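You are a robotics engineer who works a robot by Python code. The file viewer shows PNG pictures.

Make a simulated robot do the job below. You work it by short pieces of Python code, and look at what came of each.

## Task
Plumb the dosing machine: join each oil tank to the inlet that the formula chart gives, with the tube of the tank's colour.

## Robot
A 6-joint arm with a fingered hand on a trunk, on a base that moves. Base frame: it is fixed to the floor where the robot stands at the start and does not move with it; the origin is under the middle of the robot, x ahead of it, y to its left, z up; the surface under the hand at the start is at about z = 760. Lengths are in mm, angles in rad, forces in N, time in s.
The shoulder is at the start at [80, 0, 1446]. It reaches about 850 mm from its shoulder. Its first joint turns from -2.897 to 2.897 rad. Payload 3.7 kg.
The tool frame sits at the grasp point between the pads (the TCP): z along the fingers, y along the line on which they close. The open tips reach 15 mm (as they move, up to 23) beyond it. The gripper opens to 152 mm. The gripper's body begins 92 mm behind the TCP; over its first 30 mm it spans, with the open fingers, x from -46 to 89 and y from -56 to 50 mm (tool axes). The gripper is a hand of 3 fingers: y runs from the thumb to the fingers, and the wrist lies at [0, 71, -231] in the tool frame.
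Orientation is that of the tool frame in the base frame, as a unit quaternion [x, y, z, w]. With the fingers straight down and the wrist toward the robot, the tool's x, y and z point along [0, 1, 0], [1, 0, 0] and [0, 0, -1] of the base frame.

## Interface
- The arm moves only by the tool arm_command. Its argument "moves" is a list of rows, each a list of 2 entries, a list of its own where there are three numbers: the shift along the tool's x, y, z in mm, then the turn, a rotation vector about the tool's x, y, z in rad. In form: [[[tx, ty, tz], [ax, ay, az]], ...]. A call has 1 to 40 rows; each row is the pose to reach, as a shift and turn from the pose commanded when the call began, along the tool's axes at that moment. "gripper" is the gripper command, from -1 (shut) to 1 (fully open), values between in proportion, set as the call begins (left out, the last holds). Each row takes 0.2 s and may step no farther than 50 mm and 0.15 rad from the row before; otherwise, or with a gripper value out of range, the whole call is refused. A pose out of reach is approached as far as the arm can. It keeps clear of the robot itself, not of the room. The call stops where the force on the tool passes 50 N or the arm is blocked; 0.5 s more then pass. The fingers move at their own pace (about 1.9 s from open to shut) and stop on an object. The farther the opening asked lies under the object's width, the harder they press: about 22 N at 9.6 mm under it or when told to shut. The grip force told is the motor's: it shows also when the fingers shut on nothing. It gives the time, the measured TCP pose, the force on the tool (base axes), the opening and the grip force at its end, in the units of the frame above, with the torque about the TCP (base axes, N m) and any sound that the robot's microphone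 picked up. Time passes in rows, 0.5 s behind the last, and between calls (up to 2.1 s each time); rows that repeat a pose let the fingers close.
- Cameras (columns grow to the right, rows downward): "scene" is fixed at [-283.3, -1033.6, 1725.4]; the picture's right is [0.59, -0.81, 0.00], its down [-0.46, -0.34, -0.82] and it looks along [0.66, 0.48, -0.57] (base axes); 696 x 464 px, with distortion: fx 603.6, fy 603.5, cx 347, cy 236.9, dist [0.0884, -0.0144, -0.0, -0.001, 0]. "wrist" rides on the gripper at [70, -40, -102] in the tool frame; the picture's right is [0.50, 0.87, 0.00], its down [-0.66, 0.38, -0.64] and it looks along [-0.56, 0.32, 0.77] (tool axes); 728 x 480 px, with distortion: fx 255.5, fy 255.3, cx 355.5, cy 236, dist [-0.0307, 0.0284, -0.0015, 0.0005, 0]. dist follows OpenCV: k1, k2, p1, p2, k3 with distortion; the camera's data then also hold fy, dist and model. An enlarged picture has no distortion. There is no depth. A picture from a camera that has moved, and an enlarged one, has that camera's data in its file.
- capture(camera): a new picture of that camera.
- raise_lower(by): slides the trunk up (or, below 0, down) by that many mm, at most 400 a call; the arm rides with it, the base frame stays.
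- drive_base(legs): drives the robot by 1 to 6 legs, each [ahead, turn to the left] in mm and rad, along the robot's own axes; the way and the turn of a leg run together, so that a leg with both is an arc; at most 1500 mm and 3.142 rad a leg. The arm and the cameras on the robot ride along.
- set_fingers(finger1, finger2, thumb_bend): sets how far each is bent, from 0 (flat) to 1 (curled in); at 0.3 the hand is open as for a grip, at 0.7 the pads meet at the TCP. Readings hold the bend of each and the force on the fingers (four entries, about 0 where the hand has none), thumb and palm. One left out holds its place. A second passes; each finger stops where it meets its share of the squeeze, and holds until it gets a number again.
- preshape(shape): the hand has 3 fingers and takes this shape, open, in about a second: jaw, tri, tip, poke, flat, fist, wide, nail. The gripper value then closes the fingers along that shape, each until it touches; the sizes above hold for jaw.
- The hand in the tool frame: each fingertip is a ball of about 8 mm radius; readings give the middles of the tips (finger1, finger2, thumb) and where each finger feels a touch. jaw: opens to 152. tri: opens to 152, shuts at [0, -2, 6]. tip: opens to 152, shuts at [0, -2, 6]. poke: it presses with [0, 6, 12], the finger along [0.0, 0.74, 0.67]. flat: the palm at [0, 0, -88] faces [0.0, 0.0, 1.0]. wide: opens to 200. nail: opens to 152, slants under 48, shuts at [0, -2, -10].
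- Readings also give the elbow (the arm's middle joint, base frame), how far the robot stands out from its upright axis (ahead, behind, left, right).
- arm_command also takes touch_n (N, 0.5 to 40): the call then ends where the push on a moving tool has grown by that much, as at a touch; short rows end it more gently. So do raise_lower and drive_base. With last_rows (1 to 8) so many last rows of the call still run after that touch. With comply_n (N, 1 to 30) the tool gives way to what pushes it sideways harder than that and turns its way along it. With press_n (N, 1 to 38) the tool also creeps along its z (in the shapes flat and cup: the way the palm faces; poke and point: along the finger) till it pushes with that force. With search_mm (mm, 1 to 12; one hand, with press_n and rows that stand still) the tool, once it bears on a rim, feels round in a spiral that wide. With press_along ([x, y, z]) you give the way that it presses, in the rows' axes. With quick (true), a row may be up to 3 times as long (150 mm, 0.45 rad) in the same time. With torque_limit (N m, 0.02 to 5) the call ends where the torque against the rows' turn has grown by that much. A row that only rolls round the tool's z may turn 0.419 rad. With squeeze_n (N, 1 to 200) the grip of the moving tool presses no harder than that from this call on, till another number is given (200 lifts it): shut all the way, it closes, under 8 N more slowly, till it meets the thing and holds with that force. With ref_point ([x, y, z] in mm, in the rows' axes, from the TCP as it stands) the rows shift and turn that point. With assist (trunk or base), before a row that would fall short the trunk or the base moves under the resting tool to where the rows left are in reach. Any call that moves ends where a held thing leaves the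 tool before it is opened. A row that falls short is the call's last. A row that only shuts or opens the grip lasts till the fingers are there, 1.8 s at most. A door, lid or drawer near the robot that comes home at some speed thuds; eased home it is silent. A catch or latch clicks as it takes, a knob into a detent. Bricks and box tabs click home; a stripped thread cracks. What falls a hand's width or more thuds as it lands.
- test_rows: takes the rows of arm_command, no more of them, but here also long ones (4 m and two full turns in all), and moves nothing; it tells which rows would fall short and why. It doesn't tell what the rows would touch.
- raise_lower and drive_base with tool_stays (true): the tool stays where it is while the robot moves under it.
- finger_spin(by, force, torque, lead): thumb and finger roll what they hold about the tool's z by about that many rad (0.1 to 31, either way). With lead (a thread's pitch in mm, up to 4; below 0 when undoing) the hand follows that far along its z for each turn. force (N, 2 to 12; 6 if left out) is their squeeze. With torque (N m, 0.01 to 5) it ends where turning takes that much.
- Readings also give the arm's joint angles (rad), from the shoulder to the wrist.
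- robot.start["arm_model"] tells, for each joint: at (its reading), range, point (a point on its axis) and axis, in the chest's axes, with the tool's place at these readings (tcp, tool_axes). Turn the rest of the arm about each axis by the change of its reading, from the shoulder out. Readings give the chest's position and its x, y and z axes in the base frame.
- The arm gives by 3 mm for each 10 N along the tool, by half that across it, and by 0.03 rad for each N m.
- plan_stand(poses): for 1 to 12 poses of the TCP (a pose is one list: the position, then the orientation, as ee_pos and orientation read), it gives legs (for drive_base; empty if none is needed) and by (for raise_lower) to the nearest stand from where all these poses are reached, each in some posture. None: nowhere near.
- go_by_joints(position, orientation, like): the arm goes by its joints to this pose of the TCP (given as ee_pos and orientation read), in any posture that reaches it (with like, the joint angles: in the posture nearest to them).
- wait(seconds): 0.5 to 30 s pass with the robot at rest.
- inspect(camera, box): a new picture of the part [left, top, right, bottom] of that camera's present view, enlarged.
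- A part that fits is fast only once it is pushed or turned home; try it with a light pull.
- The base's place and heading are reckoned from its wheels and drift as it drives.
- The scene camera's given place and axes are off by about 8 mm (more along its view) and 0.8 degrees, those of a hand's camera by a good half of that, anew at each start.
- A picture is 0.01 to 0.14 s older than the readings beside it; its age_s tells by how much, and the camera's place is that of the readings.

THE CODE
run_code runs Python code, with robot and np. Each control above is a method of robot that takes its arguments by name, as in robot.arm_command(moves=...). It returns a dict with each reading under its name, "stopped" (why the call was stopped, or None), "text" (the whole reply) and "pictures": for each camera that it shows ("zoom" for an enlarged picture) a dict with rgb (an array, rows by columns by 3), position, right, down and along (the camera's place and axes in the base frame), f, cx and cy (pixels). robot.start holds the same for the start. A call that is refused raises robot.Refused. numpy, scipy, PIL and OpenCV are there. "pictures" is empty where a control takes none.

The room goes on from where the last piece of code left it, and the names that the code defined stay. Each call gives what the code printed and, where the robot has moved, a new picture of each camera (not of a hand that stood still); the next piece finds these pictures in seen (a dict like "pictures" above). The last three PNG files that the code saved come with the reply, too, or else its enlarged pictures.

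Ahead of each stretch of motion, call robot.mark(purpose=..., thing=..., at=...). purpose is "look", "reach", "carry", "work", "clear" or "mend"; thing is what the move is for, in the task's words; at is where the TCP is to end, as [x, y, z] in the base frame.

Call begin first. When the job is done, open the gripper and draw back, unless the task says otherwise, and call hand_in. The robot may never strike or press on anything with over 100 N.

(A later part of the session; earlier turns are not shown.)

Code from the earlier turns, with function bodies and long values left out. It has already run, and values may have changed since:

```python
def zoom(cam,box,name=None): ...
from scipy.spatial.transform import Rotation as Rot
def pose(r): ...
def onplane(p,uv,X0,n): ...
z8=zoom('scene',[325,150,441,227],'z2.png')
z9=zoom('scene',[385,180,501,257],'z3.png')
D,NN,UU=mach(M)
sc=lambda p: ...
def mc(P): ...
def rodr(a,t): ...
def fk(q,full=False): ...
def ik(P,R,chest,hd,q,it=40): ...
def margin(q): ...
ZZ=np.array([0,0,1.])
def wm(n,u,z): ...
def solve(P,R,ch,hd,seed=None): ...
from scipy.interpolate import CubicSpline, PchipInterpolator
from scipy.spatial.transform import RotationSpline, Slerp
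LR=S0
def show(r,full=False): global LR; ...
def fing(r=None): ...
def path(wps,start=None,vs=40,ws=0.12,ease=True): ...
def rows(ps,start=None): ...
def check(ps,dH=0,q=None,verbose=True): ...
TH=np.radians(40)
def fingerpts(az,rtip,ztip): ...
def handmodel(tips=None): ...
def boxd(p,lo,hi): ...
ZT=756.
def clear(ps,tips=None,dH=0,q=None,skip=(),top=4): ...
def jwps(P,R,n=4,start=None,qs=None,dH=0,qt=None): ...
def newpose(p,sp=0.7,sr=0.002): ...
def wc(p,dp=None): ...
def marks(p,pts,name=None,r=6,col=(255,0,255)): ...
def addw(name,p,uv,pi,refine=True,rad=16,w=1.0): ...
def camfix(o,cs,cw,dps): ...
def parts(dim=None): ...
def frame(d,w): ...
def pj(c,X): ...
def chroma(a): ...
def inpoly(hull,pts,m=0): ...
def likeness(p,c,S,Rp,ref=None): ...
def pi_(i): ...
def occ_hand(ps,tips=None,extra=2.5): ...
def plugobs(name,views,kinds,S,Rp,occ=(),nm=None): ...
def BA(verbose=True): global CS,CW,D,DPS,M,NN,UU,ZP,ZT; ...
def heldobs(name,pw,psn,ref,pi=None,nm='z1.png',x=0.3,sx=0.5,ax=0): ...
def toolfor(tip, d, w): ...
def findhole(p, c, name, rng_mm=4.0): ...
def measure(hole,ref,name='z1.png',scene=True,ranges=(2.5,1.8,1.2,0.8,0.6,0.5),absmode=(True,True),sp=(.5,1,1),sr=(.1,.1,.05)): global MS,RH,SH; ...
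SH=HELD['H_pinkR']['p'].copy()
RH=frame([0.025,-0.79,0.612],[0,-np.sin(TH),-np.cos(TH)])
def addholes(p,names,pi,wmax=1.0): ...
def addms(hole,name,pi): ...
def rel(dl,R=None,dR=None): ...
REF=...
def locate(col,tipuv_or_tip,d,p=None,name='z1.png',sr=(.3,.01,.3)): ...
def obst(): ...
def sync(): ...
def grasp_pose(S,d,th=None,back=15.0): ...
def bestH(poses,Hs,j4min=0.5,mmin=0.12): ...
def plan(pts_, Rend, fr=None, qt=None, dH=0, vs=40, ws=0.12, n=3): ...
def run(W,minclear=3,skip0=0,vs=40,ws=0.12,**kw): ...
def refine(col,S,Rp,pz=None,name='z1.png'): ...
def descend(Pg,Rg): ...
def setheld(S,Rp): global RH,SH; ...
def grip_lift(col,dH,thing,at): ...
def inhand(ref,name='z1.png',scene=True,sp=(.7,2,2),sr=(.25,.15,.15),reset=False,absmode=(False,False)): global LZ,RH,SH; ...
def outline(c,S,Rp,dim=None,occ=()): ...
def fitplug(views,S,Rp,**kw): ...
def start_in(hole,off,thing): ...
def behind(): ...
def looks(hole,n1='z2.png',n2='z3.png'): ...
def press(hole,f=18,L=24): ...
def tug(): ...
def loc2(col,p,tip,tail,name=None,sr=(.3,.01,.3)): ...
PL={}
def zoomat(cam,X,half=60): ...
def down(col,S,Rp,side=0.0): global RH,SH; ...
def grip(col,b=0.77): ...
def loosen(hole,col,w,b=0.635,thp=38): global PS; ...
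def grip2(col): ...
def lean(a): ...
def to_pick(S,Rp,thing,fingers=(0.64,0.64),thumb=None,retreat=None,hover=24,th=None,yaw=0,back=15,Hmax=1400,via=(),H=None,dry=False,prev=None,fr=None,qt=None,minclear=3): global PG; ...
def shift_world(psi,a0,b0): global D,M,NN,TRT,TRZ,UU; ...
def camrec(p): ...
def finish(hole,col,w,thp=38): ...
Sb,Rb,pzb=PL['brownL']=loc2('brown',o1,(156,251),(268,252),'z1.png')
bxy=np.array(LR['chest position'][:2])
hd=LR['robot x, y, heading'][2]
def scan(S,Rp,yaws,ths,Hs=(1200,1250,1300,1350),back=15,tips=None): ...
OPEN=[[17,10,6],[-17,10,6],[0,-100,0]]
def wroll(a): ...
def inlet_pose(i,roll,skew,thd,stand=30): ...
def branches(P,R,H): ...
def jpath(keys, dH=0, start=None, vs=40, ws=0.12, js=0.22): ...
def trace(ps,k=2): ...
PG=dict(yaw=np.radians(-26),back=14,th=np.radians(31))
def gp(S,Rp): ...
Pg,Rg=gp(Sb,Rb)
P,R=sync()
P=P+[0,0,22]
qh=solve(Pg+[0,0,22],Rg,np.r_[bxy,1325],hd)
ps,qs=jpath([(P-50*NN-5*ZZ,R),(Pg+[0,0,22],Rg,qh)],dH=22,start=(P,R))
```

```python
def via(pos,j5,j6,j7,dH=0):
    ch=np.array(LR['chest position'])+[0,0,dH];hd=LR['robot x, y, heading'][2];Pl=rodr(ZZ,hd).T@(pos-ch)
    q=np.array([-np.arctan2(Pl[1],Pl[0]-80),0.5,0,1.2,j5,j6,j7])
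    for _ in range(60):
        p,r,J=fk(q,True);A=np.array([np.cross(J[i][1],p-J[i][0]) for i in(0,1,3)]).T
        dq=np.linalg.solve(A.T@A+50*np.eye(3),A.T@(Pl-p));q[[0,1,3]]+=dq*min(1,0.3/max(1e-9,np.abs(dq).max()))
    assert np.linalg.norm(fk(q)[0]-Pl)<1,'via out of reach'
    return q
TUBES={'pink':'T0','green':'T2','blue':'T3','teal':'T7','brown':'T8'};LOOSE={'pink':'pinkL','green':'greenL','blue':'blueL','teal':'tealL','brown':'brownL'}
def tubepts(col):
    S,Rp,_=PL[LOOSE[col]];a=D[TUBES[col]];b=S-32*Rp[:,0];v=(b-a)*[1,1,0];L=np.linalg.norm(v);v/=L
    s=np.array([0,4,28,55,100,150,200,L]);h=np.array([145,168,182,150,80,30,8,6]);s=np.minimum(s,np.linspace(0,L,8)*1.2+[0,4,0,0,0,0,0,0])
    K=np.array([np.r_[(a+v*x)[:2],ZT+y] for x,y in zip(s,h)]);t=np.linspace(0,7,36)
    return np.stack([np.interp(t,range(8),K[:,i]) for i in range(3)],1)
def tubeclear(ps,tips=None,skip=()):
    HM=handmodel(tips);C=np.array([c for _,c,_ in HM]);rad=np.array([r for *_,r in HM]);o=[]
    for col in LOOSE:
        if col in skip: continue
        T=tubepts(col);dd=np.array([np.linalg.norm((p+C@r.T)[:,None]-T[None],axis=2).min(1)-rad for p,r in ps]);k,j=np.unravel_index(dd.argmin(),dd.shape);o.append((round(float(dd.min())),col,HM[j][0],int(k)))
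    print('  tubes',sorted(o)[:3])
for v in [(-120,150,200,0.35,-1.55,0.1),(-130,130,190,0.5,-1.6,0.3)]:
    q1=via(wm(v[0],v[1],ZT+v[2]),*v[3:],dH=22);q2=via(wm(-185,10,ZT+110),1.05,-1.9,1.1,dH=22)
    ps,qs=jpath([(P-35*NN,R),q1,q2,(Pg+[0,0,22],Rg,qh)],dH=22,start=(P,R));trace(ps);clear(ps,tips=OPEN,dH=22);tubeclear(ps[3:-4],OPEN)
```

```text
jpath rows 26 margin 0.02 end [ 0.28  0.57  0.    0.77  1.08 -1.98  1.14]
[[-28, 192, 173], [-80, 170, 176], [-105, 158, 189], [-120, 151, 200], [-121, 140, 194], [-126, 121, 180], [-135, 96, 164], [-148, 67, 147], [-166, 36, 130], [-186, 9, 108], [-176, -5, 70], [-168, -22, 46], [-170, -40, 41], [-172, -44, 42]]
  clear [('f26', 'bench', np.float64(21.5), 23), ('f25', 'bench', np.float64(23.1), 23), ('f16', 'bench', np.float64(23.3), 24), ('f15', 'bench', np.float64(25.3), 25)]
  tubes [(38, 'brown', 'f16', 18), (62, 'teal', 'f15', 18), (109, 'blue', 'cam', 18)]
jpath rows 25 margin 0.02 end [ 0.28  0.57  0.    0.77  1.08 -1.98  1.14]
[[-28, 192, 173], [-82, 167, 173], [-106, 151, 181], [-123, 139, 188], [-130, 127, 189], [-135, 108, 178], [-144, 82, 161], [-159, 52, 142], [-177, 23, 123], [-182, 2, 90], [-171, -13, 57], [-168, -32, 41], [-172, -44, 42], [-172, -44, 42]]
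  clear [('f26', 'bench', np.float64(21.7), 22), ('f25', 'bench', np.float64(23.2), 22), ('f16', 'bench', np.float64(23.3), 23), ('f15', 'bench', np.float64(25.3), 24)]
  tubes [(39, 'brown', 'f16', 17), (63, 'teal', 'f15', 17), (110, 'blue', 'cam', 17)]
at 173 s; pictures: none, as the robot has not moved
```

```python
def runps(ps,**kw):
    return show(robot.arm_command(moves=rows(ps),**kw))
robot.mark(purpose='clear',thing='brown tube at the cedar tank',at=(P-35*NN).tolist())
show(robot.set_fingers(finger1=0.63,finger2=0.63,thumb_bend=0.16));fing()
show(robot.raise_lower(by=22));fing();P,R=sync()
robot.mark(purpose='reach',thing='brown tube, loose plug',at=Pg.tolist())
q1=via(wm(-130,130,ZT+190),0.5,-1.6,0.3);q2=via(wm(-185,10,ZT+110),1.05,-1.9,1.1)
ps,qs=jpath([(P-35*NN,R),q1,q2,(Pg+[0,0,22],Rg,qh)]);assert clear(ps)>5
runps(ps);fing()
Sb,Rb=refine('brown',Sb,Rb,pzb,name='z1.png')
```

```text
t 174.1 stop None pos [697.8, -566.1, 910.0] F [-1.0, -0.1, 1.0] T [-0.02, -0.03, 0.01] H 1303.1 q [0.428, 0.525, 0.0, 1.478, 0.098, -1.78, -0.379]
  bend [0.64, 0.63, 0.34] ff [0.0, 0.0, 0.0, 0.0, 0.0, 0.1] tips [[17.0, 9.9, 6.4], [-17.3, 10.6, 6.4], [0.1, -90.2, 3.0]] w 86.5 gf 0.1
t 175.0 stop None pos [696.8, -564.5, 931.9] F [0.0, 0.4, -0.8] T [-0.04, 0.03, 0.0] H 1326.4 q [0.428, 0.522, 0.0, 1.48, 0.098, -1.78, -0.379]
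  bend [0.64, 0.63, 0.26] ff [0.1, 0.1, 0.0, 0.1, 0.0, 0.1] tips [[17.0, 9.9, 6.4], [-17.3, 10.6, 6.4], [0.5, -106.1, -5.5]] w 103.1 gf 0.0
jpath rows 25 margin 0.03 end [ 0.28  0.58  0.    0.75  1.08 -1.98  1.13]
  clear [('f26', 'bench', np.float64(21.0), 22), ('f25', 'bench', np.float64(22.6), 22), ('f16', 'bench', np.float64(22.9), 23), ('f15', 'bench', np.float64(25.1), 24)]
t 180.4 stop None pos [569.4, -308.8, 803.8] F [0.1, 0.8, -0.2] T [-0.02, 0.01, -0.01] H 1326.4 q [0.281, 0.576, 0.0, 0.759, 1.082, -1.988, 1.138]
  bend [0.63, 0.63, 0.19] ff [0.1, 0.0, 0.0, 0.0, 0.1, 0.1] tips [[17.9, 11.5, 5.7], [-17.3, 10.6, 6.4], [-0.2, -107.3, -5.0]] w 104.4 gf 0.1
refined by [ 1.81 -1.41 -0.08] {'n': [58], 'rms': 0.057, 'shift': [-0.0, 0.0], 'rot': [-0.6, -0.2, 3.8]}
at 180 s; pictures: scene, wrist, z1.png
```

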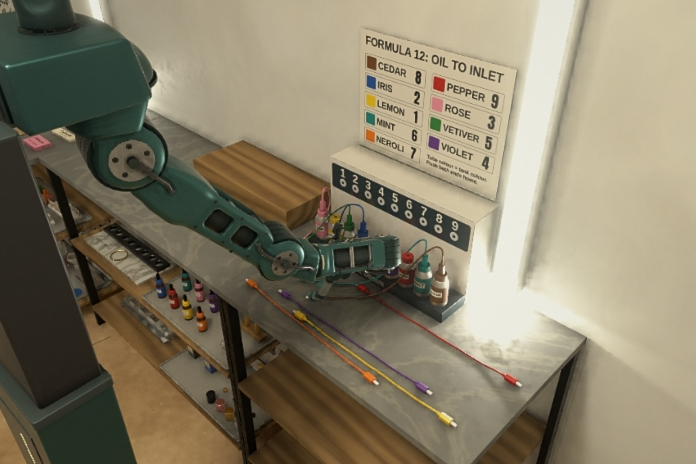

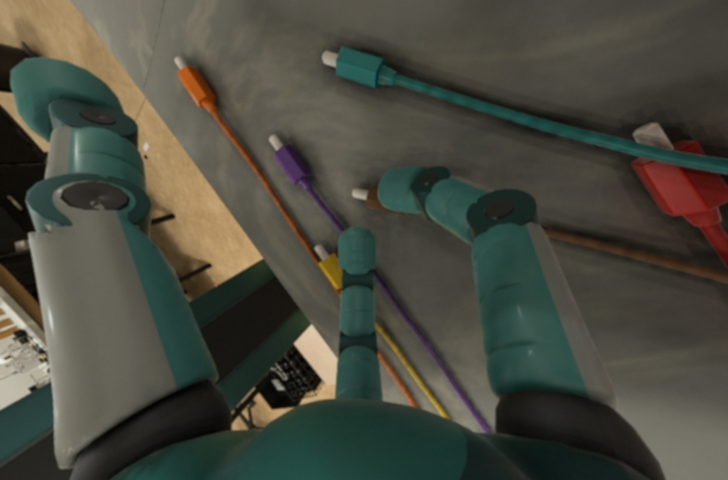

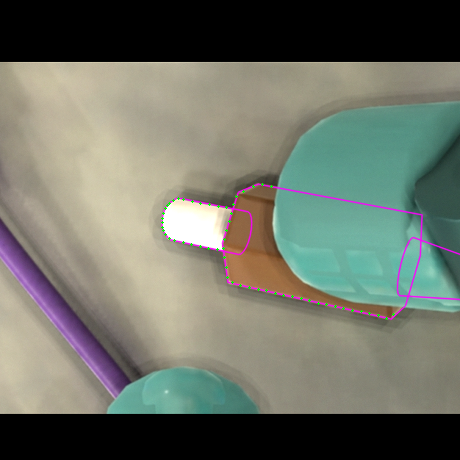

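```python
PG.update(yaw=np.radians(-27),back=12.5)
down('brown',Sb,Rb)
```

```text
rows 9 ok False margin 0.04 maxstep 0.36 min|j6| 1.80 elbow z 1069 end [ 0.27  0.79  0.    0.2   0.95 -1.83  0.81]
Traceback (most recent call last):
  File "code87", line 3, in <module>
    down('brown',Sb,Rb)
    ~~~~^^^^^^^^^^^^^^^
  File "code53", line 12, in down
    descend(Pg+side*Rg[:,0],Rg);setheld(S,Rp)
    ~~~~~~~^^^^^^^^^^^^^^^^^^^^
  File "code43", line 12, in descend
    ok,q=check(ps);assert ok
                          ^^
AssertionError
at 180 s; pictures: none, as the robot has not moved
```

```python
def descend(Pg,Rg):
    h=min(12,LR['ee_pos'][2]-Pg[2]-1)
    ps=path([(Pg+[0,0,h],Rg)],vs=10,ease=False)+[(Pg+[0,0,z],Rg) for z in (7,4,2,0,-1.5,-3,-4.5) if z<h-1]
    ok,q=check(ps);assert ok
    show(robot.arm_command(moves=rows(ps),touch_n=3));print('  z over plan %.1f'%(LR['ee_pos'][2]-Pg[2]),LR['finger forces'])
Pg,Rg=gp(Sb,Rb);print(LR['ee_pos'],Pg);check([(Pg+[0,0,z],Rg) for z in(12,8,4,0,-4.5)],dH=-11)
show(robot.raise_lower(by=-11));sync()
down('brown',Sb,Rb)
```

```text
[569.7761218120155, -309.0737068285357, 802.4745040958359] [ 573.11 -308.3   779.61]
rows 5 ok True margin 0.02 maxstep 0.11 min|j6| 1.91 elbow z 1061 end [ 0.27  0.71  0.    0.42  0.99 -1.91  0.93]
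t 181.3 stop None pos [570.2, -308.2, 791.8] F [-0.1, -0.5, 0.6] T [0.04, 0.04, 0.03] H 1315.5 q [0.281, 0.574, 0.0, 0.764, 1.082, -1.986, 1.138]
rows 8 ok True margin 0.02 maxstep 0.12 min|j6| 1.90 elbow z 1061 end [ 0.27  0.71  0.    0.42  0.99 -1.9   0.93]
t 183.0 stop stopped in row 6: the force on the tool changed by as much as was asked; the commanded pose now lies on the row's line, as far along as the tool got pos [573.9, -307.9, 780.5] F [0.1, -0.2, 0.3] T [0.04, 0.01, -0.02] H 1315.5 q [0.267, 0.679, 0.0, 0.511, 1.016, -1.936, 0.986]
  > touch: [[15.0, 15.1, 14.9], [-15.4, 15.0, 14.8], -]
  z over plan 0.9 [0.5, 0.3, 0.1, 0.1, 0.0, 0.0]
between fingers: mid [-0.9  12.09 10.42] dir [-0.45 -0.77  0.45] {'n': [65], 'rms': 0.071, 'shift': [-0.0, 0.0], 'rot': [0.4, -0.3, -0.1]}
at 183 s; pictures: scene, wrist, z2.png
```

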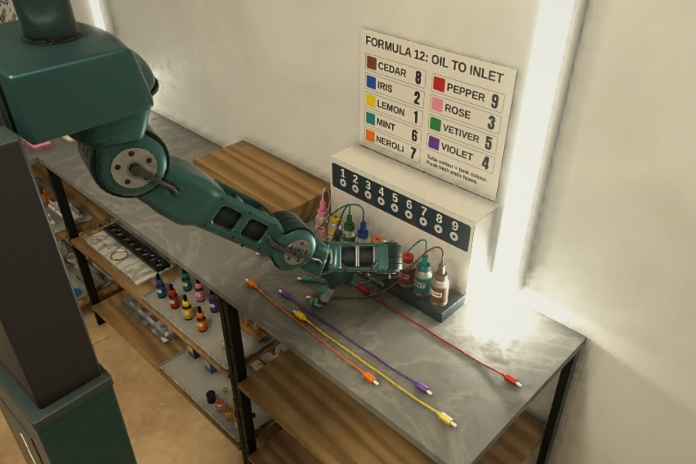

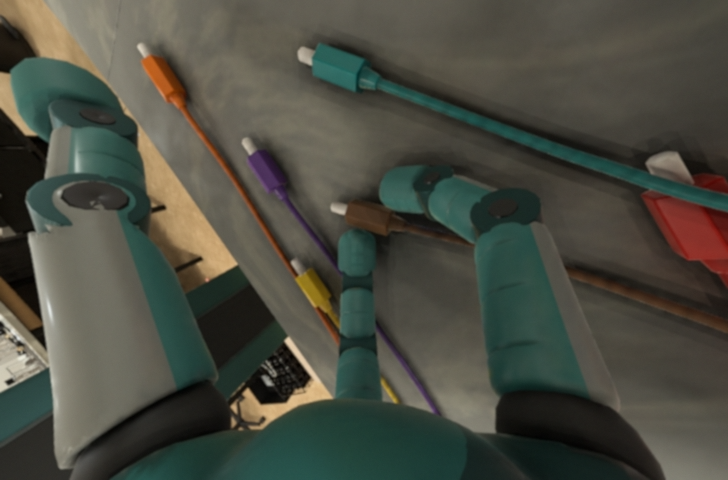

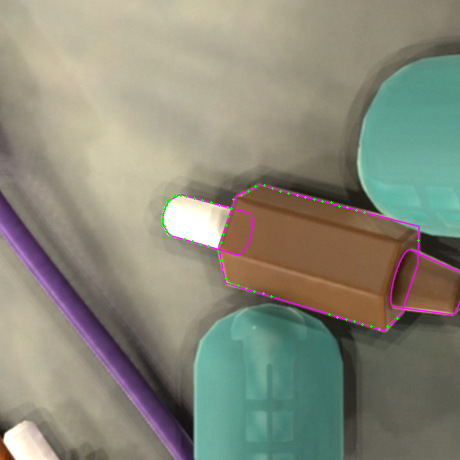

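```python
show(robot.set_fingers(finger1=0.695,finger2=0.695));fing()
inhand(REF['brown'],name='z1.png',scene=False,sp=(2,2,2),sr=(.25,.03,.3))
show(robot.set_fingers(finger1=0.8,finger2=0.8));fing()
inhand(REF['brown'],name='z2.png',scene=False,sp=(1,2,2),sr=(.25,.05,.3))
```

```text
t 184.0 stop None pos [575.8, -309.4, 783.1] F [0.2, -1.6, 5.7] T [-0.06, 0.01, -0.01] H 1315.9 q [0.269, 0.679, 0.0, 0.517, 1.018, -1.939, 0.99]
  > touch: [[7.6, 11.3, 11.3], [-8.8, 8.1, 15.2], -]
  bend [0.65, 0.65, 0.19] ff [5.5, 7.6, 0.1, 0.1, 0.0, 0.1] tips [[13.2, 8.2, 10.1], [-13.0, 7.3, 9.9], [-0.2, -107.3, -5.0]] w 101.4 gf 6.4
inhand mid [ 0.43 10.12 13.87] tip [ -8.81 -11.82  26.63] pitch 30.2 yaw -20.0 {'n': [48], 'rms': 0.056, 'shift': [0.0, 0.0], 'rot': [-2.2, -0.4, -6.9]}
t 184.9 stop None pos [575.8, -309.1, 782.7] F [0.5, -1.6, 4.1] T [0.0, 0.02, 0.03] H 1315.8 q [0.269, 0.681, 0.0, 0.515, 1.018, -1.939, 0.988]
  > touch: [[8.2, 10.2, 10.7], [-7.9, 7.1, 13.2], -]
  bend [0.66, 0.66, 0.19] ff [8.4, 9.3, 0.0, 0.0, 0.0, 0.0] tips [[12.5, 7.0, 8.2], [-11.8, 6.9, 8.4], [-0.2, -107.3, -5.0]] w 100.5 gf 8.6
inhand mid [ 0.06 10.   14.09] tip [ -8.45 -12.25  26.8 ] pitch 29.7 yaw -18.4 {'n': [50], 'rms': 0.045, 'shift': [0.0, -0.0], 'rot': [-1.0, -0.5, -1.6]}
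at 185 s; pictures: scene, wrist, z1.png, z2.png
```

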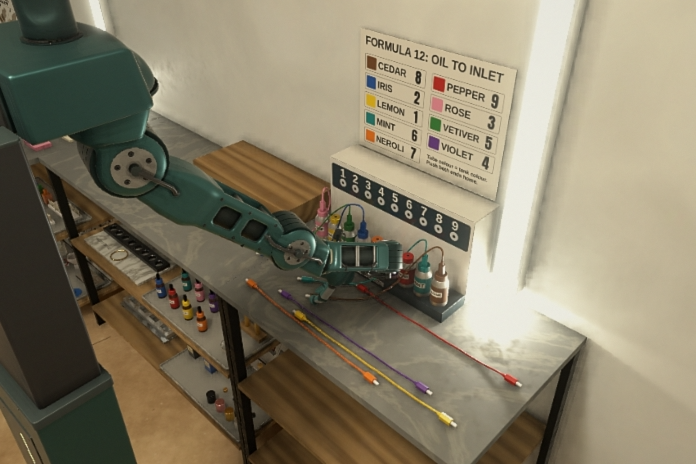

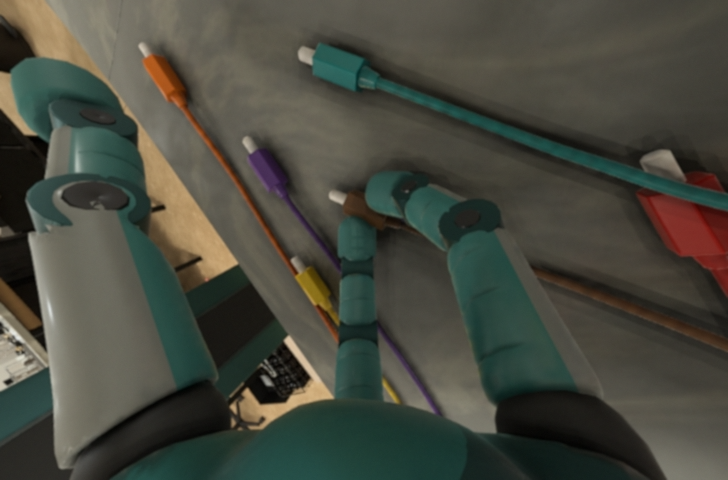

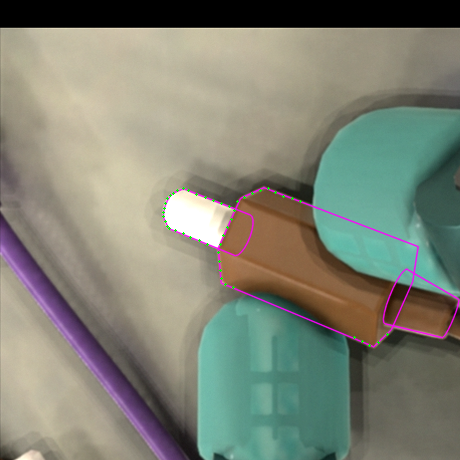

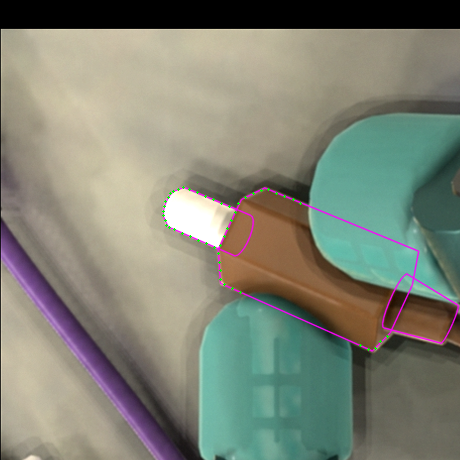

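```python
def inlet_options(hole,rolls=(-25,-15,-8,0,8,15,25),Hs=(1350,1400,1440),sign=1,stand=8):
    for H in Hs:
        for roll in rolls:
            Pt,Rt=toolfor(D[hole]-stand*NN,NN,wroll(roll))
            for q in branches(Pt,Rt,H):
                if margin(q)>0.12 and q[6]*sign>-0.3 and q[4]*sign>-0.8 and q[3]>.4:
                    th=mc(Pt+Rt@np.array(LR['fingertips'][2]))
                    print(H,roll,'m%.2f'%margin(q),q,'thumb over top %.0f n %.0f'%(th[2]-D['I0'][2]-60-10,th[0]))
inlet_options('I7')
```

```text
1350 -25 m0.36 [-0.    0.4   0.    1.39  2.24  0.6   0.42] thumb over top 10 n 113
1350 -15 m0.32 [0.06 0.41 0.   1.46 2.51 0.64 0.31] thumb over top 10 n 113
1350 -8 m0.18 [0.1  0.42 0.   1.49 2.68 0.68 0.26] thumb over top 9 n 113
1400 -25 m0.46 [-0.    0.4   0.    1.2   1.97  0.5   0.73] thumb over top 10 n 113
1400 -15 m0.45 [0.06 0.39 0.   1.28 2.33 0.51 0.53] thumb over top 10 n 113
1400 -8 m0.31 [0.1  0.4  0.   1.32 2.55 0.52 0.42] thumb over top 9 n 113
1440 -25 m0.50 [-0.    0.43  0.    0.99  1.64  0.46  1.1 ] thumb over top 10 n 113
1440 -15 m0.55 [0.06 0.41 0.   1.11 2.06 0.41 0.83] thumb over top 10 n 113
1440 -8 m0.51 [0.1  0.41 0.   1.16 2.35 0.4  0.64] thumb over top 9 n 113
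1440 0 m0.20 [0.16 0.41 0.   1.19 2.67 0.41 0.45] thumb over top 6 n 113
at 185 s; pictures: none, as the robot has not moved
```

```python
WT=wroll(-15)
Pt,Rt=toolfor(D['I7']-8*NN,NN,WT)
robot.mark(purpose='carry',thing='brown tube to inlet 8',at=Pt.tolist())
show(robot.raise_lower(by=round(1410-LR['chest position'][2])));fing()
inhand(REF['brown'],name='z1.png',scene=False,sp=(1,2,2),sr=(.25,.1,.2))
Pt,Rt=toolfor(D['I7']-8*NN,NN,WT);qt=[q for q in branches(Pt,Rt,LR['chest position'][2]) if q[5]>0][0]
ps,qs=jpath([(Pt-45*NN+[0,0,50],Rt,qt),(Pt-8*NN+[0,0,10],Rt,qt),(Pt,Rt,qt)]);trace(ps);clear(ps);tubeclear(ps,skip=('brown',));print(qs[:,4:].round(2).T)
print(robot.test_rows(moves=rows(ps))['text'])
```

```text
t 186.6 stop None pos [575.4, -307.9, 873.4] F [0.2, -0.3, -0.6] T [0.02, 0.02, 0.02] H 1409.7 q [0.267, 0.681, 0.0, 0.504, 1.014, -1.934, 0.981]
  > touch: [[5.1, 8.1, 13.0], [-5.7, 7.5, 12.9], -]
  bend [0.68, 0.67, 0.19] ff [6.5, 6.5, 0.0, 0.0, 0.1, 0.0] tips [[9.8, 5.9, 7.4], [-10.2, 5.9, 7.4], [-0.2, -107.3, -5.0]] w 98.7 gf 7.1
inhand mid [-0.63 10.97 17.69] tip [ -2.41 -12.61  30.71] pitch 28.9 yaw -3.8 {'n': [46], 'rms': 0.059, 'shift': [-0.0, 0.0], 'rot': [-1.8, -0.8, -14.6]}
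jpath rows 30 margin -0.27 end [ 0.17  0.39  0.    1.34  3.11  0.5  -0.26]
[[-155, -47, 114], [-100, -52, 120], [-46, -49, 137], [3, -38, 163], [46, -17, 196], [79, 12, 234], [100, 49, 274], [108, 93, 309], [101, 140, 336], [81, 185, 348], [52, 218, 340], [19, 226, 311], [-7, 198, 275], [-20, 142, 248], [18, 128, 206], [26, 128, 196]]
  clear [('f16', 'mach', np.float64(-23.9), 9), ('f15', 'mach', np.float64(-23.3), 9), ('f26', 'mach', np.float64(-23.3), 10), ('f25', 'mach', np.float64(-19.5), 10)]
  tubes [(2, 'blue', 'f16', 5), (18, 'teal', 'f25', 28), (25, 'green', 'th6', 6)]
[[ 1.04  1.08  1.13  1.18  1.23  1.28  1.33  1.38  1.44  1.5   1.55  1.62  1.68  1.75  1.82  1.89  1.97  2.05  2.14  2.24  2.35  2.47  2.59  2.72  2.86  2.99
   3.11  3.13  3.12  3.11]
 [-1.9  -1.82 -1.74 -1.66 -1.58 -1.5  -1.41 -1.33 -1.24 -1.16 -1.07 -0.98 -0.88 -0.78 -0.68 -0.58 -0.47 -0.35 -0.23 -0.11  0.02  0.16  0.3   0.43  0.55  0.66
   0.73  0.66  0.55  0.5 ]
 [ 0.97  0.94  0.91  0.88  0.85  0.82  0.78  0.75  0.72  0.68  0.64  0.61  0.57  0.53  0.49  0.44  0.39  0.34  0.29  0.23  0.16  0.09  0.02 -0.06 -0.13 -0.21
  -0.28 -0.28 -0.27 -0.26]]
would fall short: row 26, 27, 28, 29, 30 (row 26: joint 4 at its end (1 is at the shoulder); short by 19.0 mm and 0.087 rad; another posture of the arm reaches the last pose; with assist the robot looks for a place from which the rows are in reach)
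fingertips at the last pose, as now bent (base frame): [[737.0, -520.0, 949.0], [741.0, -501.0, 944.0], [833.0, -512.0, 1012.0]]
at 187 s; pictures: scene, wrist, z1.png
```

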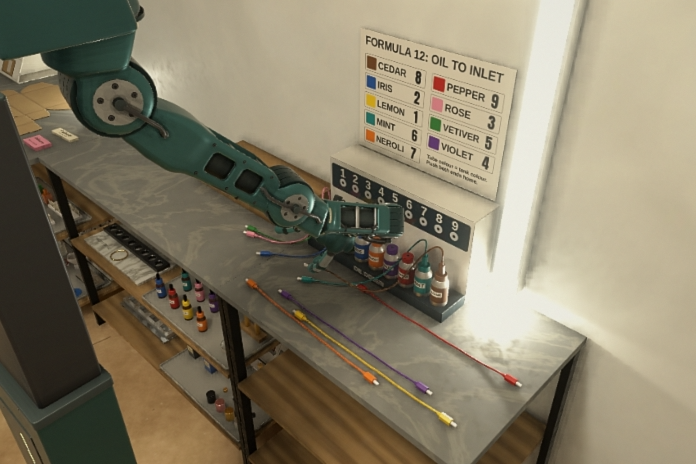

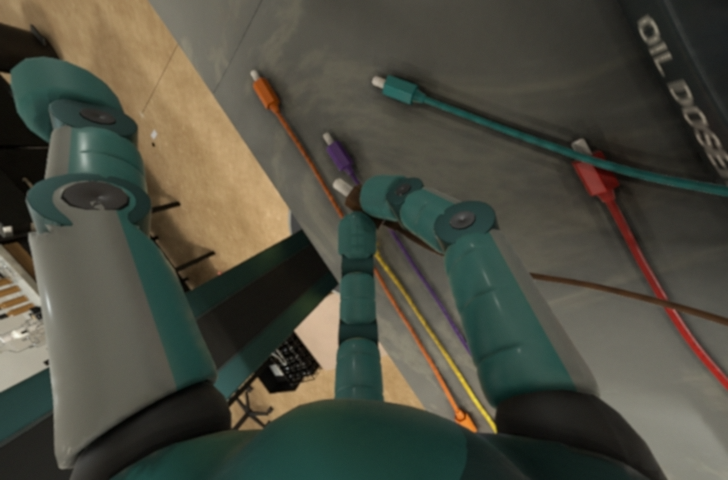

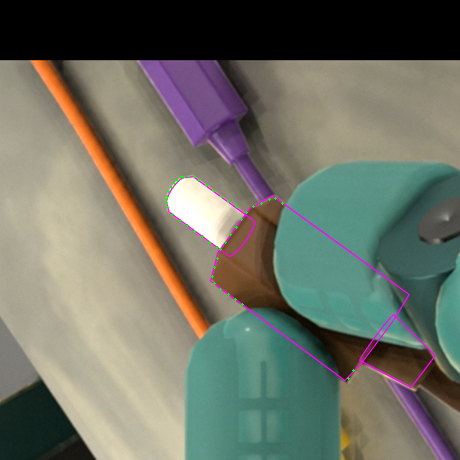

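```python
robot.mark(purpose='mend',thing='brown tube, seat the plug in the pinch',at=(np.array(LR['ee_pos'])-[0,0,93]).tolist())
show(robot.raise_lower(by=-78));fing();P,R=sync()
check([(P-[0,0,z],R) for z in(4,8,12,16)])
inhand(REF['brown'],name='z1.png',scene=False,sp=(1,2,2),sr=(.25,.1,.2))
```

```text
t 188.1 stop None pos [573.9, -309.0, 797.2] F [-0.6, -0.1, 0.4] T [0.02, -0.03, -0.01] H 1331.2 q [0.267, 0.679, 0.0, 0.513, 1.018, -1.937, 0.988]
  > touch: [[4.9, 7.9, 13.5], [-4.9, 7.9, 13.2], -]
  bend [0.68, 0.67, 0.19] ff [6.7, 6.6, 0.0, 0.0, 0.1, 0.0] tips [[9.8, 5.9, 7.4], [-10.2, 5.9, 7.4], [-0.2, -107.3, -5.0]] w 98.7 gf 6.8
rows 4 ok False margin 0.10 maxstep 0.15 min|j6| 1.85 elbow z 1096 end [ 0.27  0.73  0.    0.34  0.97 -1.87  0.87]
inhand mid [-0.18 10.73 16.86] tip [ -1.86 -12.88  29.84] pitch 28.8 yaw -3.6 {'n': [47], 'rms': 0.051, 'shift': [0.0, -0.0], 'rot': [-0.8, -0.1, -0.2]}
at 188 s; pictures: scene, wrist, z1.png
```

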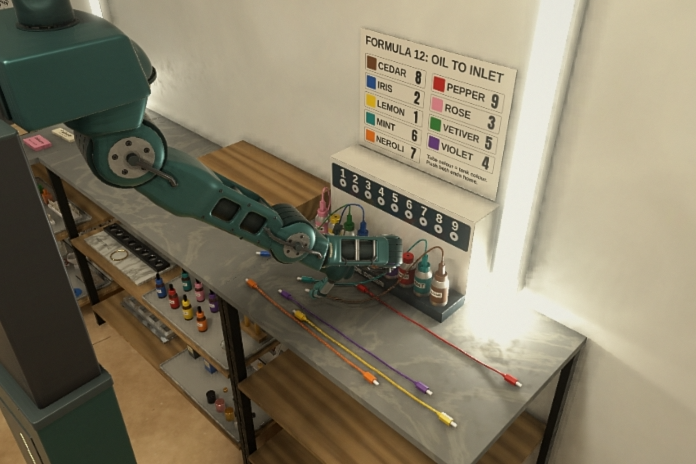

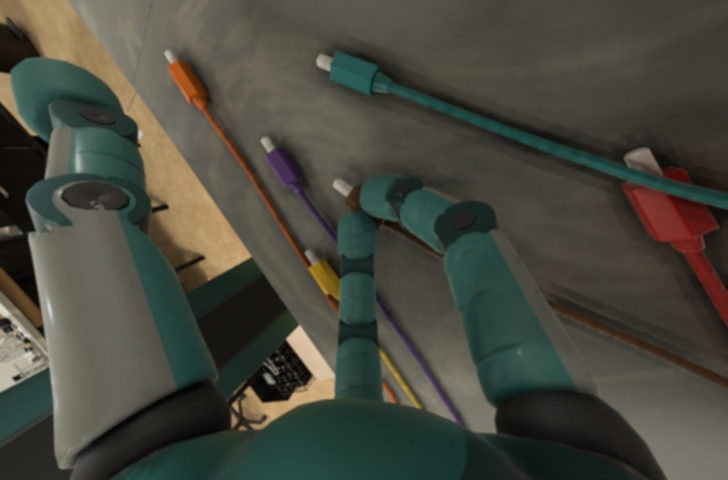

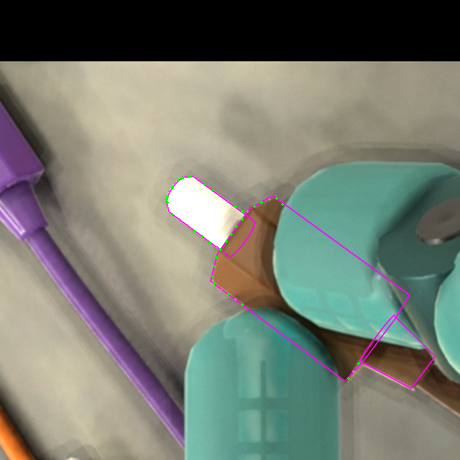

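```python
show(robot.raise_lower(by=-13,touch_n=2));fing()
show(robot.set_fingers(finger1=0.685,finger2=0.685));fing()
show(robot.raise_lower(by=-11,touch_n=6));fing()
inhand(REF['brown'],name='z1.png',scene=False,sp=(1,4,4),sr=(.25,.1,.3))
```

```text
t 189.8 stop the force on the tool changed by as much as was asked; the commanded pose is now the measured one pos [574.9, -309.5, 784.2] F [-0.4, -0.6, 0.7] T [0.0, -0.02, 0.03] H 1320.0 q [0.267, 0.679, 0.0, 0.511, 1.016, -1.937, 0.984]
  > touch: [[4.4, 7.7, 11.9], [-4.6, 8.7, 12.8], -]
  bend [0.68, 0.67, 0.19] ff [7.4, 7.7, 0.1, 0.0, 0.0, 0.0] tips [[10.1, 5.5, 8.1], [-10.2, 5.9, 7.4], [-0.2, -107.3, -5.0]] w 98.7 gf 7.2
t 190.8 stop None pos [574.8, -309.4, 784.1] F [-0.8, -0.3, 0.0] T [0.02, 0.02, 0.02] H 1320.0 q [0.267, 0.679, 0.0, 0.511, 1.016, -1.936, 0.984]
  bend [0.67, 0.67, 0.19] ff [0.2, 0.2, 0.1, 0.1, 0.1, 0.0] tips [[12.0, 7.1, 6.1], [-12.0, 7.6, 6.9], [-0.2, -107.3, -5.0]] w 99.9 gf 0.9
t 192.1 stop the force on the tool changed by as much as was asked; the commanded pose is now the measured one pos [575.0, -309.2, 783.1] F [-0.8, -0.3, 3.7] T [0.04, 0.04, 0.04] H 1316.0 q [0.269, 0.681, 0.0, 0.515, 1.018, -1.941, 0.988]
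  > touch: [[4.3, 7.4, 8.5], [-5.9, 6.8, 9.5], -]
  bend [0.68, 0.68, 0.19] ff [3.5, 3.9, 0.0, 0.0, 0.1, 0.1] tips [[10.4, 6.5, 7.2], [-11.0, 6.0, 6.9], [-0.2, -107.3, -5.0]] w 99.1 gf 4.2
inhand mid [-0.02  9.22 14.29] tip [ -4.41 -13.82  27.66] pitch 30.1 yaw -9.4 {'n': [46], 'rms': 0.047, 'shift': [0.0, -0.0], 'rot': [2.1, 1.2, 5.8]}
at 192 s; pictures: scene, wrist, z1.png
```

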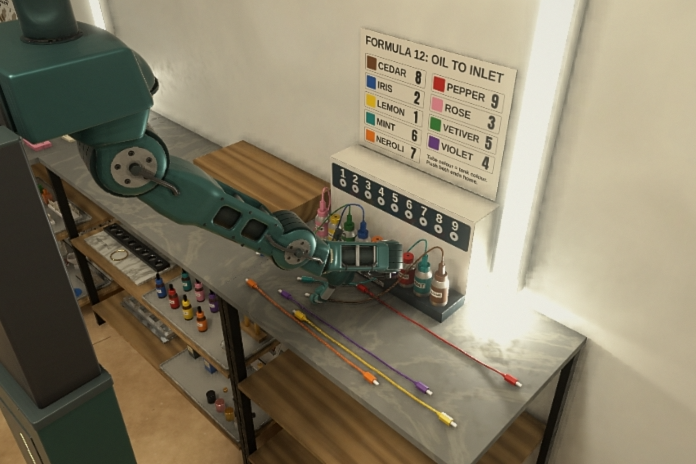

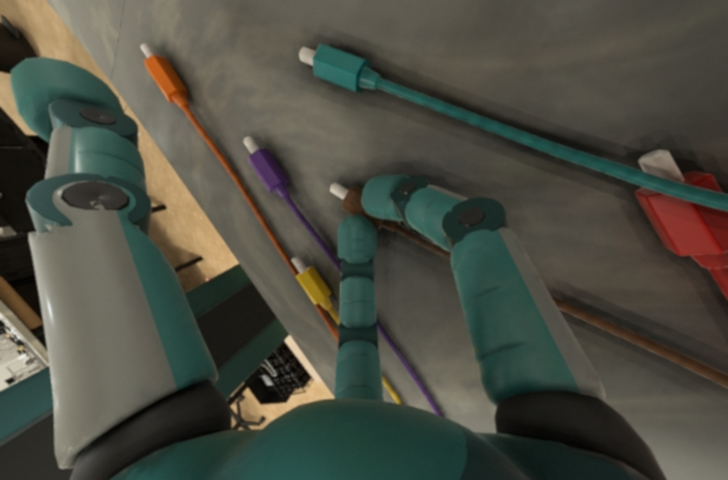

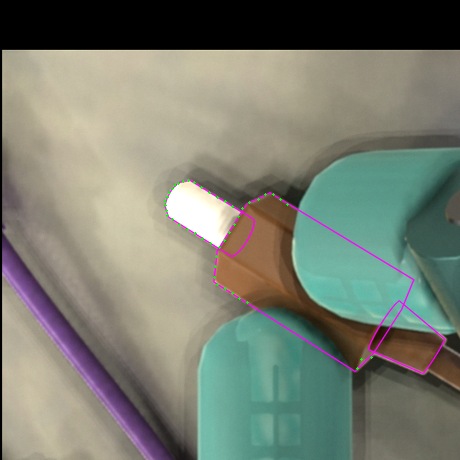

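```python
show(robot.set_fingers(finger1=0.655,finger2=0.655));fing()
show(robot.raise_lower(by=-6,touch_n=3));fing()
inhand(REF['brown'],name='z1.png',scene=False,sp=(2,4,4),sr=(.25,.1,.3))
```

```text
t 193.0 stop None pos [574.7, -309.2, 782.0] F [-0.2, 0.3, -0.3] T [0.0, 0.03, 0.01] H 1316.0 q [0.269, 0.679, 0.0, 0.511, 1.016, -1.937, 0.986]
  bend [0.65, 0.65, 0.19] ff [0.0, 0.1, 0.1, 0.0, 0.0, 0.1] tips [[16.0, 9.0, 6.1], [-16.5, 8.7, 7.3], [-0.2, -107.3, -5.0]] w 102.5 gf 0.0
t 194.1 stop the force on the tool changed by as much as was asked; the commanded pose is now the measured one pos [576.3, -309.0, 780.3] F [0.2, 0.2, 0.5] T [-0.07, 0.01, -0.05] H 1313.5 q [0.269, 0.682, 0.0, 0.506, 1.016, -1.936, 0.984]
  > touch: [[10.5, 11.9, 15.5], -, -]
  bend [0.65, 0.65, 0.19] ff [0.4, 0.1, 0.1, 0.0, 0.0, 0.1] tips [[15.1, 8.8, 6.3], [-16.3, 8.4, 5.5], [-0.2, -107.3, -5.0]] w 102.1 gf 0.4
inhand mid [-0.93  7.92 11.98] tip [ -5.98 -15.07  25.21] pitch 29.9 yaw -10.8 {'n': [57], 'rms': 0.058, 'shift': [0.0, -0.0], 'rot': [-0.7, -0.2, 1.4]}
at 194 s; pictures: scene, wrist, z1.png
```

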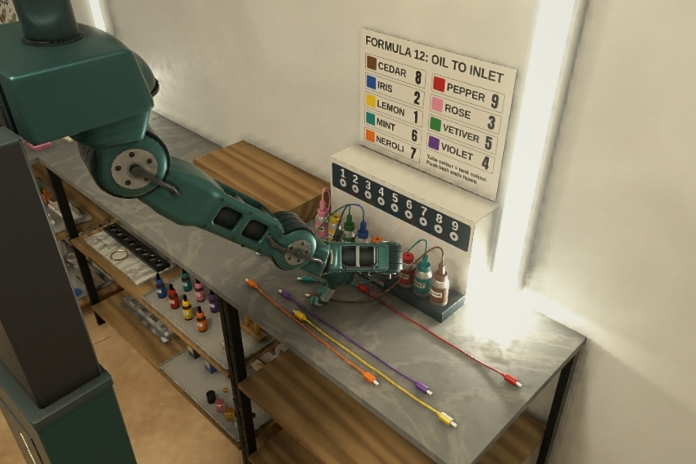

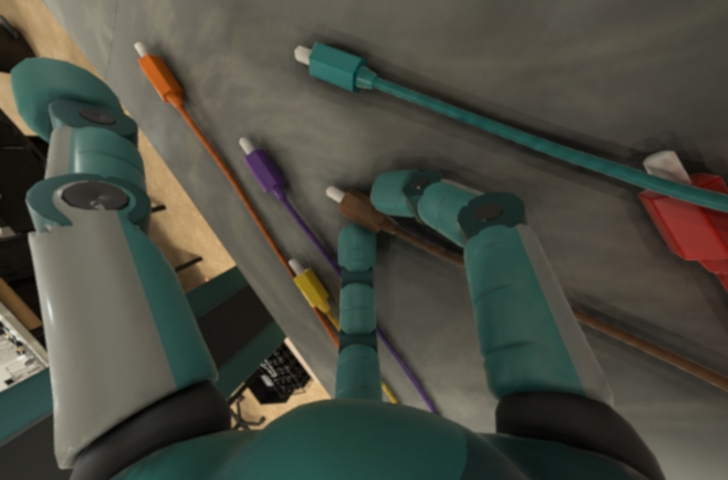

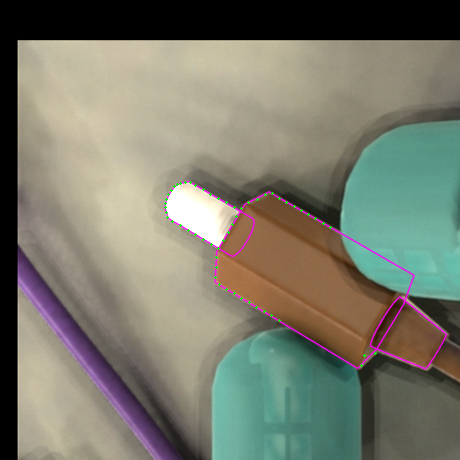

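```python
show(robot.set_fingers(finger1=0.695,finger2=0.695));fing()
show(robot.set_fingers(finger1=0.8,finger2=0.8));fing()
inhand(REF['brown'],name='z1.png',scene=False,sp=(1,2,2),sr=(.25,.05,.2))
def seat():
    t=np.mean(LR['fingertips'][:2],0);d=RH[:,0];v=t-SH;a=-(v@d);o=np.linalg.norm((v+a*d)[1:]);print('pinch %.1f behind the shoulder, %.1f off the axis'%(a,o));return o
if seat()<6.5:
    robot.mark(purpose='carry',thing='brown tube to inlet 8',at=Pt.tolist())
    show(robot.raise_lower(by=95));fing()
    inhand(REF['brown'],name='z2.png',scene=False,sp=(1,2,2),sr=(.25,.1,.2));seat()
```

```text
t 195.1 stop None pos [576.1, -310.4, 782.9] F [-0.7, -0.7, 4.1] T [-0.04, -0.01, 0.03] H 1313.5 q [0.269, 0.682, 0.0, 0.513, 1.016, -1.941, 0.988]
  > touch: [[7.5, 8.9, 11.4], [-6.9, 8.0, 12.4], -]
  bend [0.66, 0.66, 0.19] ff [8.1, 9.8, 0.0, 0.1, 0.1, 0.0] tips [[11.8, 6.9, 9.0], [-11.6, 7.1, 9.2], [-0.2, -107.3, -5.0]] w 100.0 gf 8.4
t 196.0 stop None pos [576.0, -309.9, 782.6] F [-0.6, -1.5, 5.2] T [0.01, 0.02, 0.03] H 1313.5 q [0.269, 0.682, 0.0, 0.511, 1.016, -1.939, 0.988]
  > touch: [[6.8, 9.5, 11.4], [-6.9, 7.4, 10.5], -]
  bend [0.66, 0.66, 0.19] ff [8.5, 9.6, 0.0, 0.0, 0.0, 0.1] tips [[11.8, 6.9, 9.0], [-11.6, 7.1, 9.2], [-0.2, -107.3, -5.0]] w 100.0 gf 8.8
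inhand mid [ 0.05  6.39 14.04] tip [ -3.78 -16.7   27.51] pitch 30.3 yaw -8.2 {'n': [50], 'rms': 0.051, 'shift': [0.0, 0.0], 'rot': [1.3, 0.3, -2.6]}
pinch 18.0 behind the shoulder, 4.0 off the axis
t 197.7 stop None pos [575.2, -308.7, 874.9] F [0.4, -0.5, 0.0] T [0.02, -0.01, 0.01] H 1409.2 q [0.269, 0.681, 0.0, 0.51, 1.016, -1.937, 0.984]
  > touch: [[7.1, 8.7, 11.0], [-7.1, 7.8, 10.9], -]
  bend [0.66, 0.66, 0.19] ff [6.5, 6.6, 0.1, 0.0, 0.0, 0.0] tips [[11.8, 6.9, 9.0], [-11.6, 7.1, 9.2], [-0.2, -107.3, -5.0]] w 100.0 gf 6.7
inhand mid [-0.67  6.7  15.77] tip [ -3.48 -16.83  28.69] pitch 28.8 yaw -6.0 {'n': [51], 'rms': 0.054, 'shift': [0.0, -0.0], 'rot': [0.2, -1.5, -2.2]}
pinch 18.5 behind the shoulder, 5.7 off the axis
at 198 s; pictures: scene, wrist, z1.png, z2.png
```

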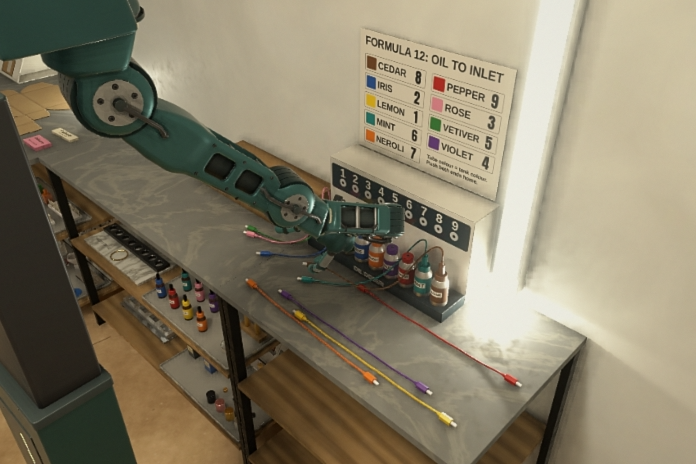

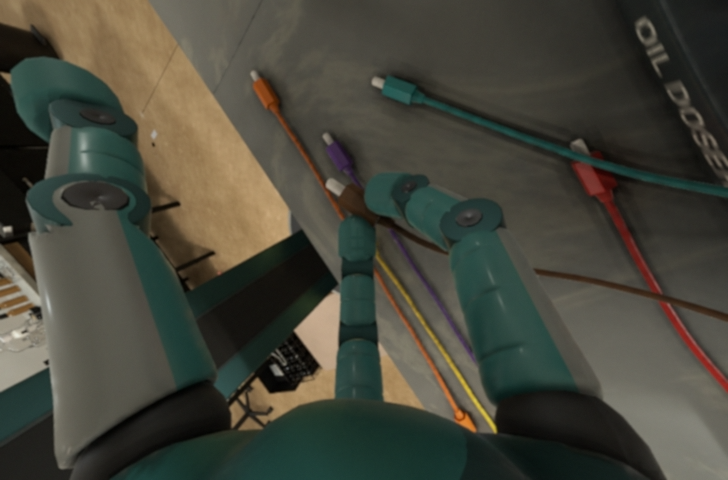

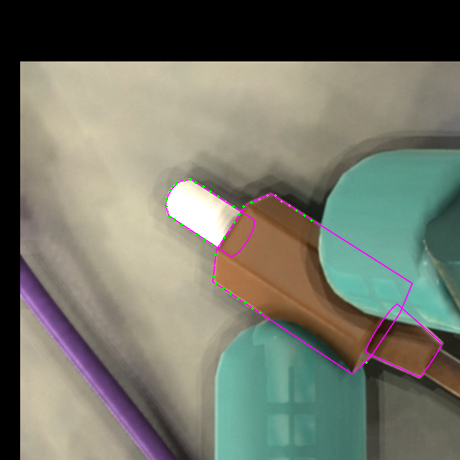

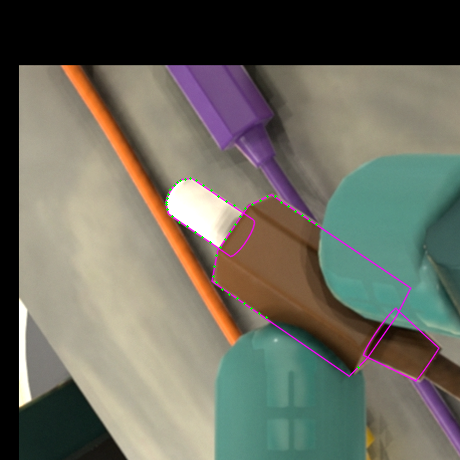

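```python
inlet_options('I7',rolls=(-25,-15,-8,0,8,15,25),Hs=(1409,1440))
print('top edge',[(onplane(sc(p),uv,D['I0'],NN)-D['I0'])[2] for p,uv in[(z8,(33,40)),(z9,(540,256))]])
```

```text
1409 -25 m0.17 [ 0.09  0.37  0.    1.3   2.69  0.43 -0.01] thumb over top -0 n 114
1409 0 m0.14 [ 0.26  0.41  0.    1.34  0.24 -0.56  2.87] thumb over top 3 n 114
1409 8 m0.18 [ 0.32  0.43  0.    1.3   0.42 -0.59  2.82] thumb over top 1 n 114
1409 15 m0.21 [ 0.37  0.46  0.    1.25  0.57 -0.62  2.79] thumb over top -1 n 114
1409 25 m0.27 [ 0.43  0.5   0.    1.15  0.78 -0.66  2.74] thumb over top -7 n 114
1440 -25 m0.33 [0.09 0.38 0.   1.17 2.53 0.32 0.17] thumb over top -0 n 114
1440 0 m0.20 [ 0.26  0.41  0.    1.21  0.3  -0.44  2.8 ] thumb over top 3 n 114
1440 8 m0.28 [ 0.32  0.44  0.    1.18  0.51 -0.49  2.72] thumb over top 1 n 114
1440 15 m0.34 [ 0.37  0.46  0.    1.12  0.68 -0.52  2.66] thumb over top -1 n 114
1440 25 m0.43 [ 0.43  0.51  0.    1.01  0.92 -0.57  2.57] thumb over top -7 n 114
top edge [np.float64(59.23449830333902), np.float64(59.81023687007121)]
at 198 s; pictures: none, as the robot has not moved
```

```python
WT=wroll(0)
Pt,Rt=toolfor(D['I7']-8*NN,NN,WT);qt=[q for q in branches(Pt,Rt,LR['chest position'][2]) if q[5]<0][0];P,R=pose(LR)
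W=plan([wm(-140,40,ZT+195),Pt-45*NN+[0,0,48],Pt-6*NN+[0,0,12],Pt],Rt,[0.5,0.97,1,1],qt=qt);ps=path(W);ok,q=check(ps);trace(ps);clear(ps);tubeclear(ps,skip=('brown',))
print(robot.test_rows(moves=rows(ps))['text'])
```

```text
rows 22 ok True margin 0.06 maxstep 0.22 min|j6| 0.55 elbow z 1096 end [ 0.26  0.41  0.    1.33  0.24 -0.55  2.87]
[[-168, -40, 118], [-164, -26, 136], [-160, -10, 154], [-154, 7, 170], [-147, 25, 185], [-138, 44, 198], [-124, 65, 210], [-104, 87, 221], [-77, 109, 232], [-38, 129, 240], [18, 133, 206], [23, 133, 193]]
  clear [('th6', 'mach', np.float64(5.3), 21), ('th5', 'mach', np.float64(7.2), 21), ('th4', 'mach', np.float64(11.6), 21), ('th3', 'mach', np.float64(18.9), 21)]
  tubes [(15, 'teal', 'f15', 21), (56, 'blue', 'th6', 10), (85, 'green', 'th6', 9)]
every row is in reach
fingertips at the last pose, as now bent (base frame): [[734.0, -522.0, 943.0], [740.0, -499.0, 943.0], [827.0, -533.0, 1010.0]]
at 198 s; pictures: scene, wrist
```

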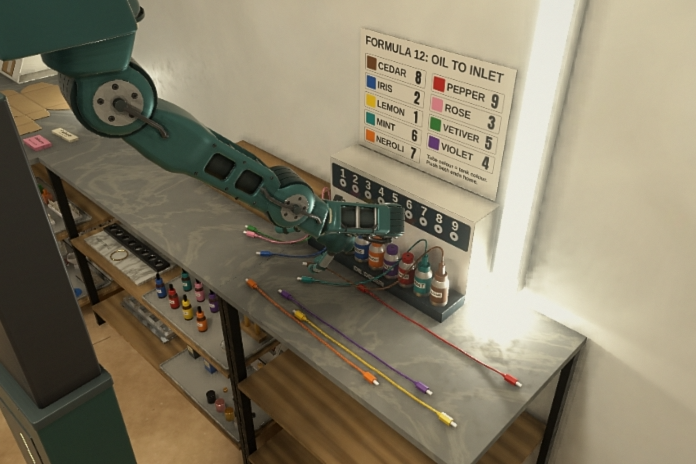

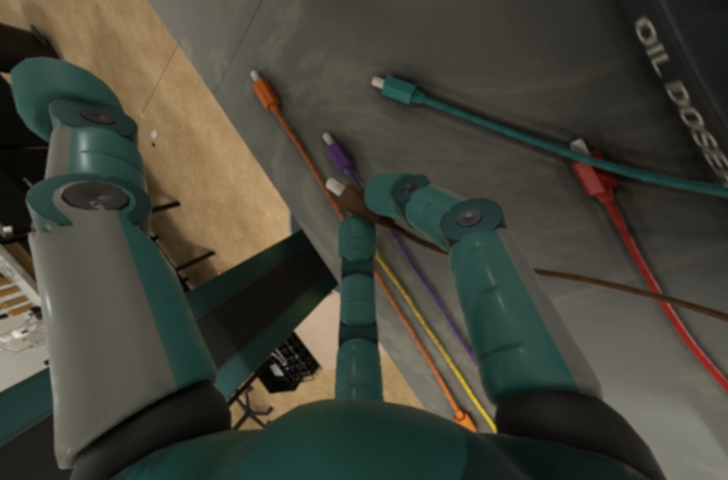

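```python
def path(wps,start=None,vs=40,ws=0.12,ease=True):
    P,R=start if start is not None else pose(LR)
    Ps=[P]+[np.array(w[0],float) for w in wps];Rs=[R]+[w[1] for w in wps];t=[0]
    for i in range(1,len(Ps)): t.append(t[-1]+max(np.linalg.norm(Ps[i]-Ps[i-1])/vs,Rot.from_matrix(Rs[i]@Rs[i-1].T).magnitude()/ws,0.05))
    t=np.array(t);fp=PchipInterpolator(t,np.array(Ps)) if len(t)>2 else (lambda s:Ps[0]+np.outer(s/t[-1],Ps[1]-Ps[0]))
    fr=Slerp(t,Rot.from_matrix(np.array(Rs)))
    s=np.linspace(0,t[-1],800);pp=fp(s);rr=fr(s);dl=np.linalg.norm(np.diff(pp,axis=0),axis=1);L=np.cumsum(dl)
    v=np.minimum(vs,np.minimum(7+0.45*(L[-1]-L),16+0.8*L)) if ease else vs
    da=(rr[1:]*rr[:-1].inv()).magnitude();A=np.cumsum(da);w=np.minimum(ws,np.minimum(0.04+0.8*(A[-1]-A),0.05+A)) if ease else ws
    c=np.r_[0,np.cumsum(np.maximum(dl/v,da/w)+1e-9)];n=max(1,int(np.ceil(c[-1])))
    ss=np.clip(np.interp(np.arange(1,n+1)/n*c[-1],c,s),0,t[-1])
    return list(zip(fp(ss),fr(ss).as_matrix()))
run(W);fing()
off=measure('I7',REF['brown'],sr=(.2,.15,.1))
o1=zoom('scene',[360,190,500,320],'z2.png')
```

```text
rows 24 ok True margin 0.06 maxstep 0.21 min|j6| 0.55 elbow z 1096 end [ 0.26  0.41  0.    1.33  0.24 -0.55  2.87]
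  clear [('th6', 'mach', np.float64(5.3), 23), ('th5', 'mach', np.float64(7.2), 23), ('th4', 'mach', np.float64(11.6), 23)]
t 203.0 stop None pos [737.2, -511.8, 955.4] F [-0.3, -0.4, 0.3] T [0.02, 0.03, -0.01] H 1409.2 q [0.257, 0.41, 0.0, 1.344, 0.237, -0.564, 2.868]
  > touch: [[6.0, 9.4, 10.7], [-5.7, 7.4, 10.7], -]
  bend [0.66, 0.66, 0.19] ff [5.9, 5.9, 0.1, 0.0, 0.0, 0.0] tips [[12.1, 6.9, 8.8], [-11.8, 7.1, 8.4], [-0.2, -107.3, -5.0]] w 99.9 gf 6.3
inhand tip [ -2.8  -16.81  29.06] pitch 29.2 yaw -4.3 {'n': [46, 25], 'rms': 0.066, 'shift': [-0.0, 0.0, -0.19, 1.08], 'rot': [37.8, -0.2, -1.7]} hole w 0.78 r 3.41 s 0.78 r 3.41
  hole-tip (n,u,z) wrist+pose [ 8.31  1.51 -3.71]
  hole-tip (n,u,z) two views  [ 7.94  1.76 -3.19] skew [0.0, 0.0] [0.1, 0.1]
  plug dir (n,u,z) [ 1.    0.02 -0.01] pose [ 736.79 -511.3   955.9 ] [737.2, -511.8, 955.4]
at 203 s; pictures: scene, wrist, z1.png, z2.png
```

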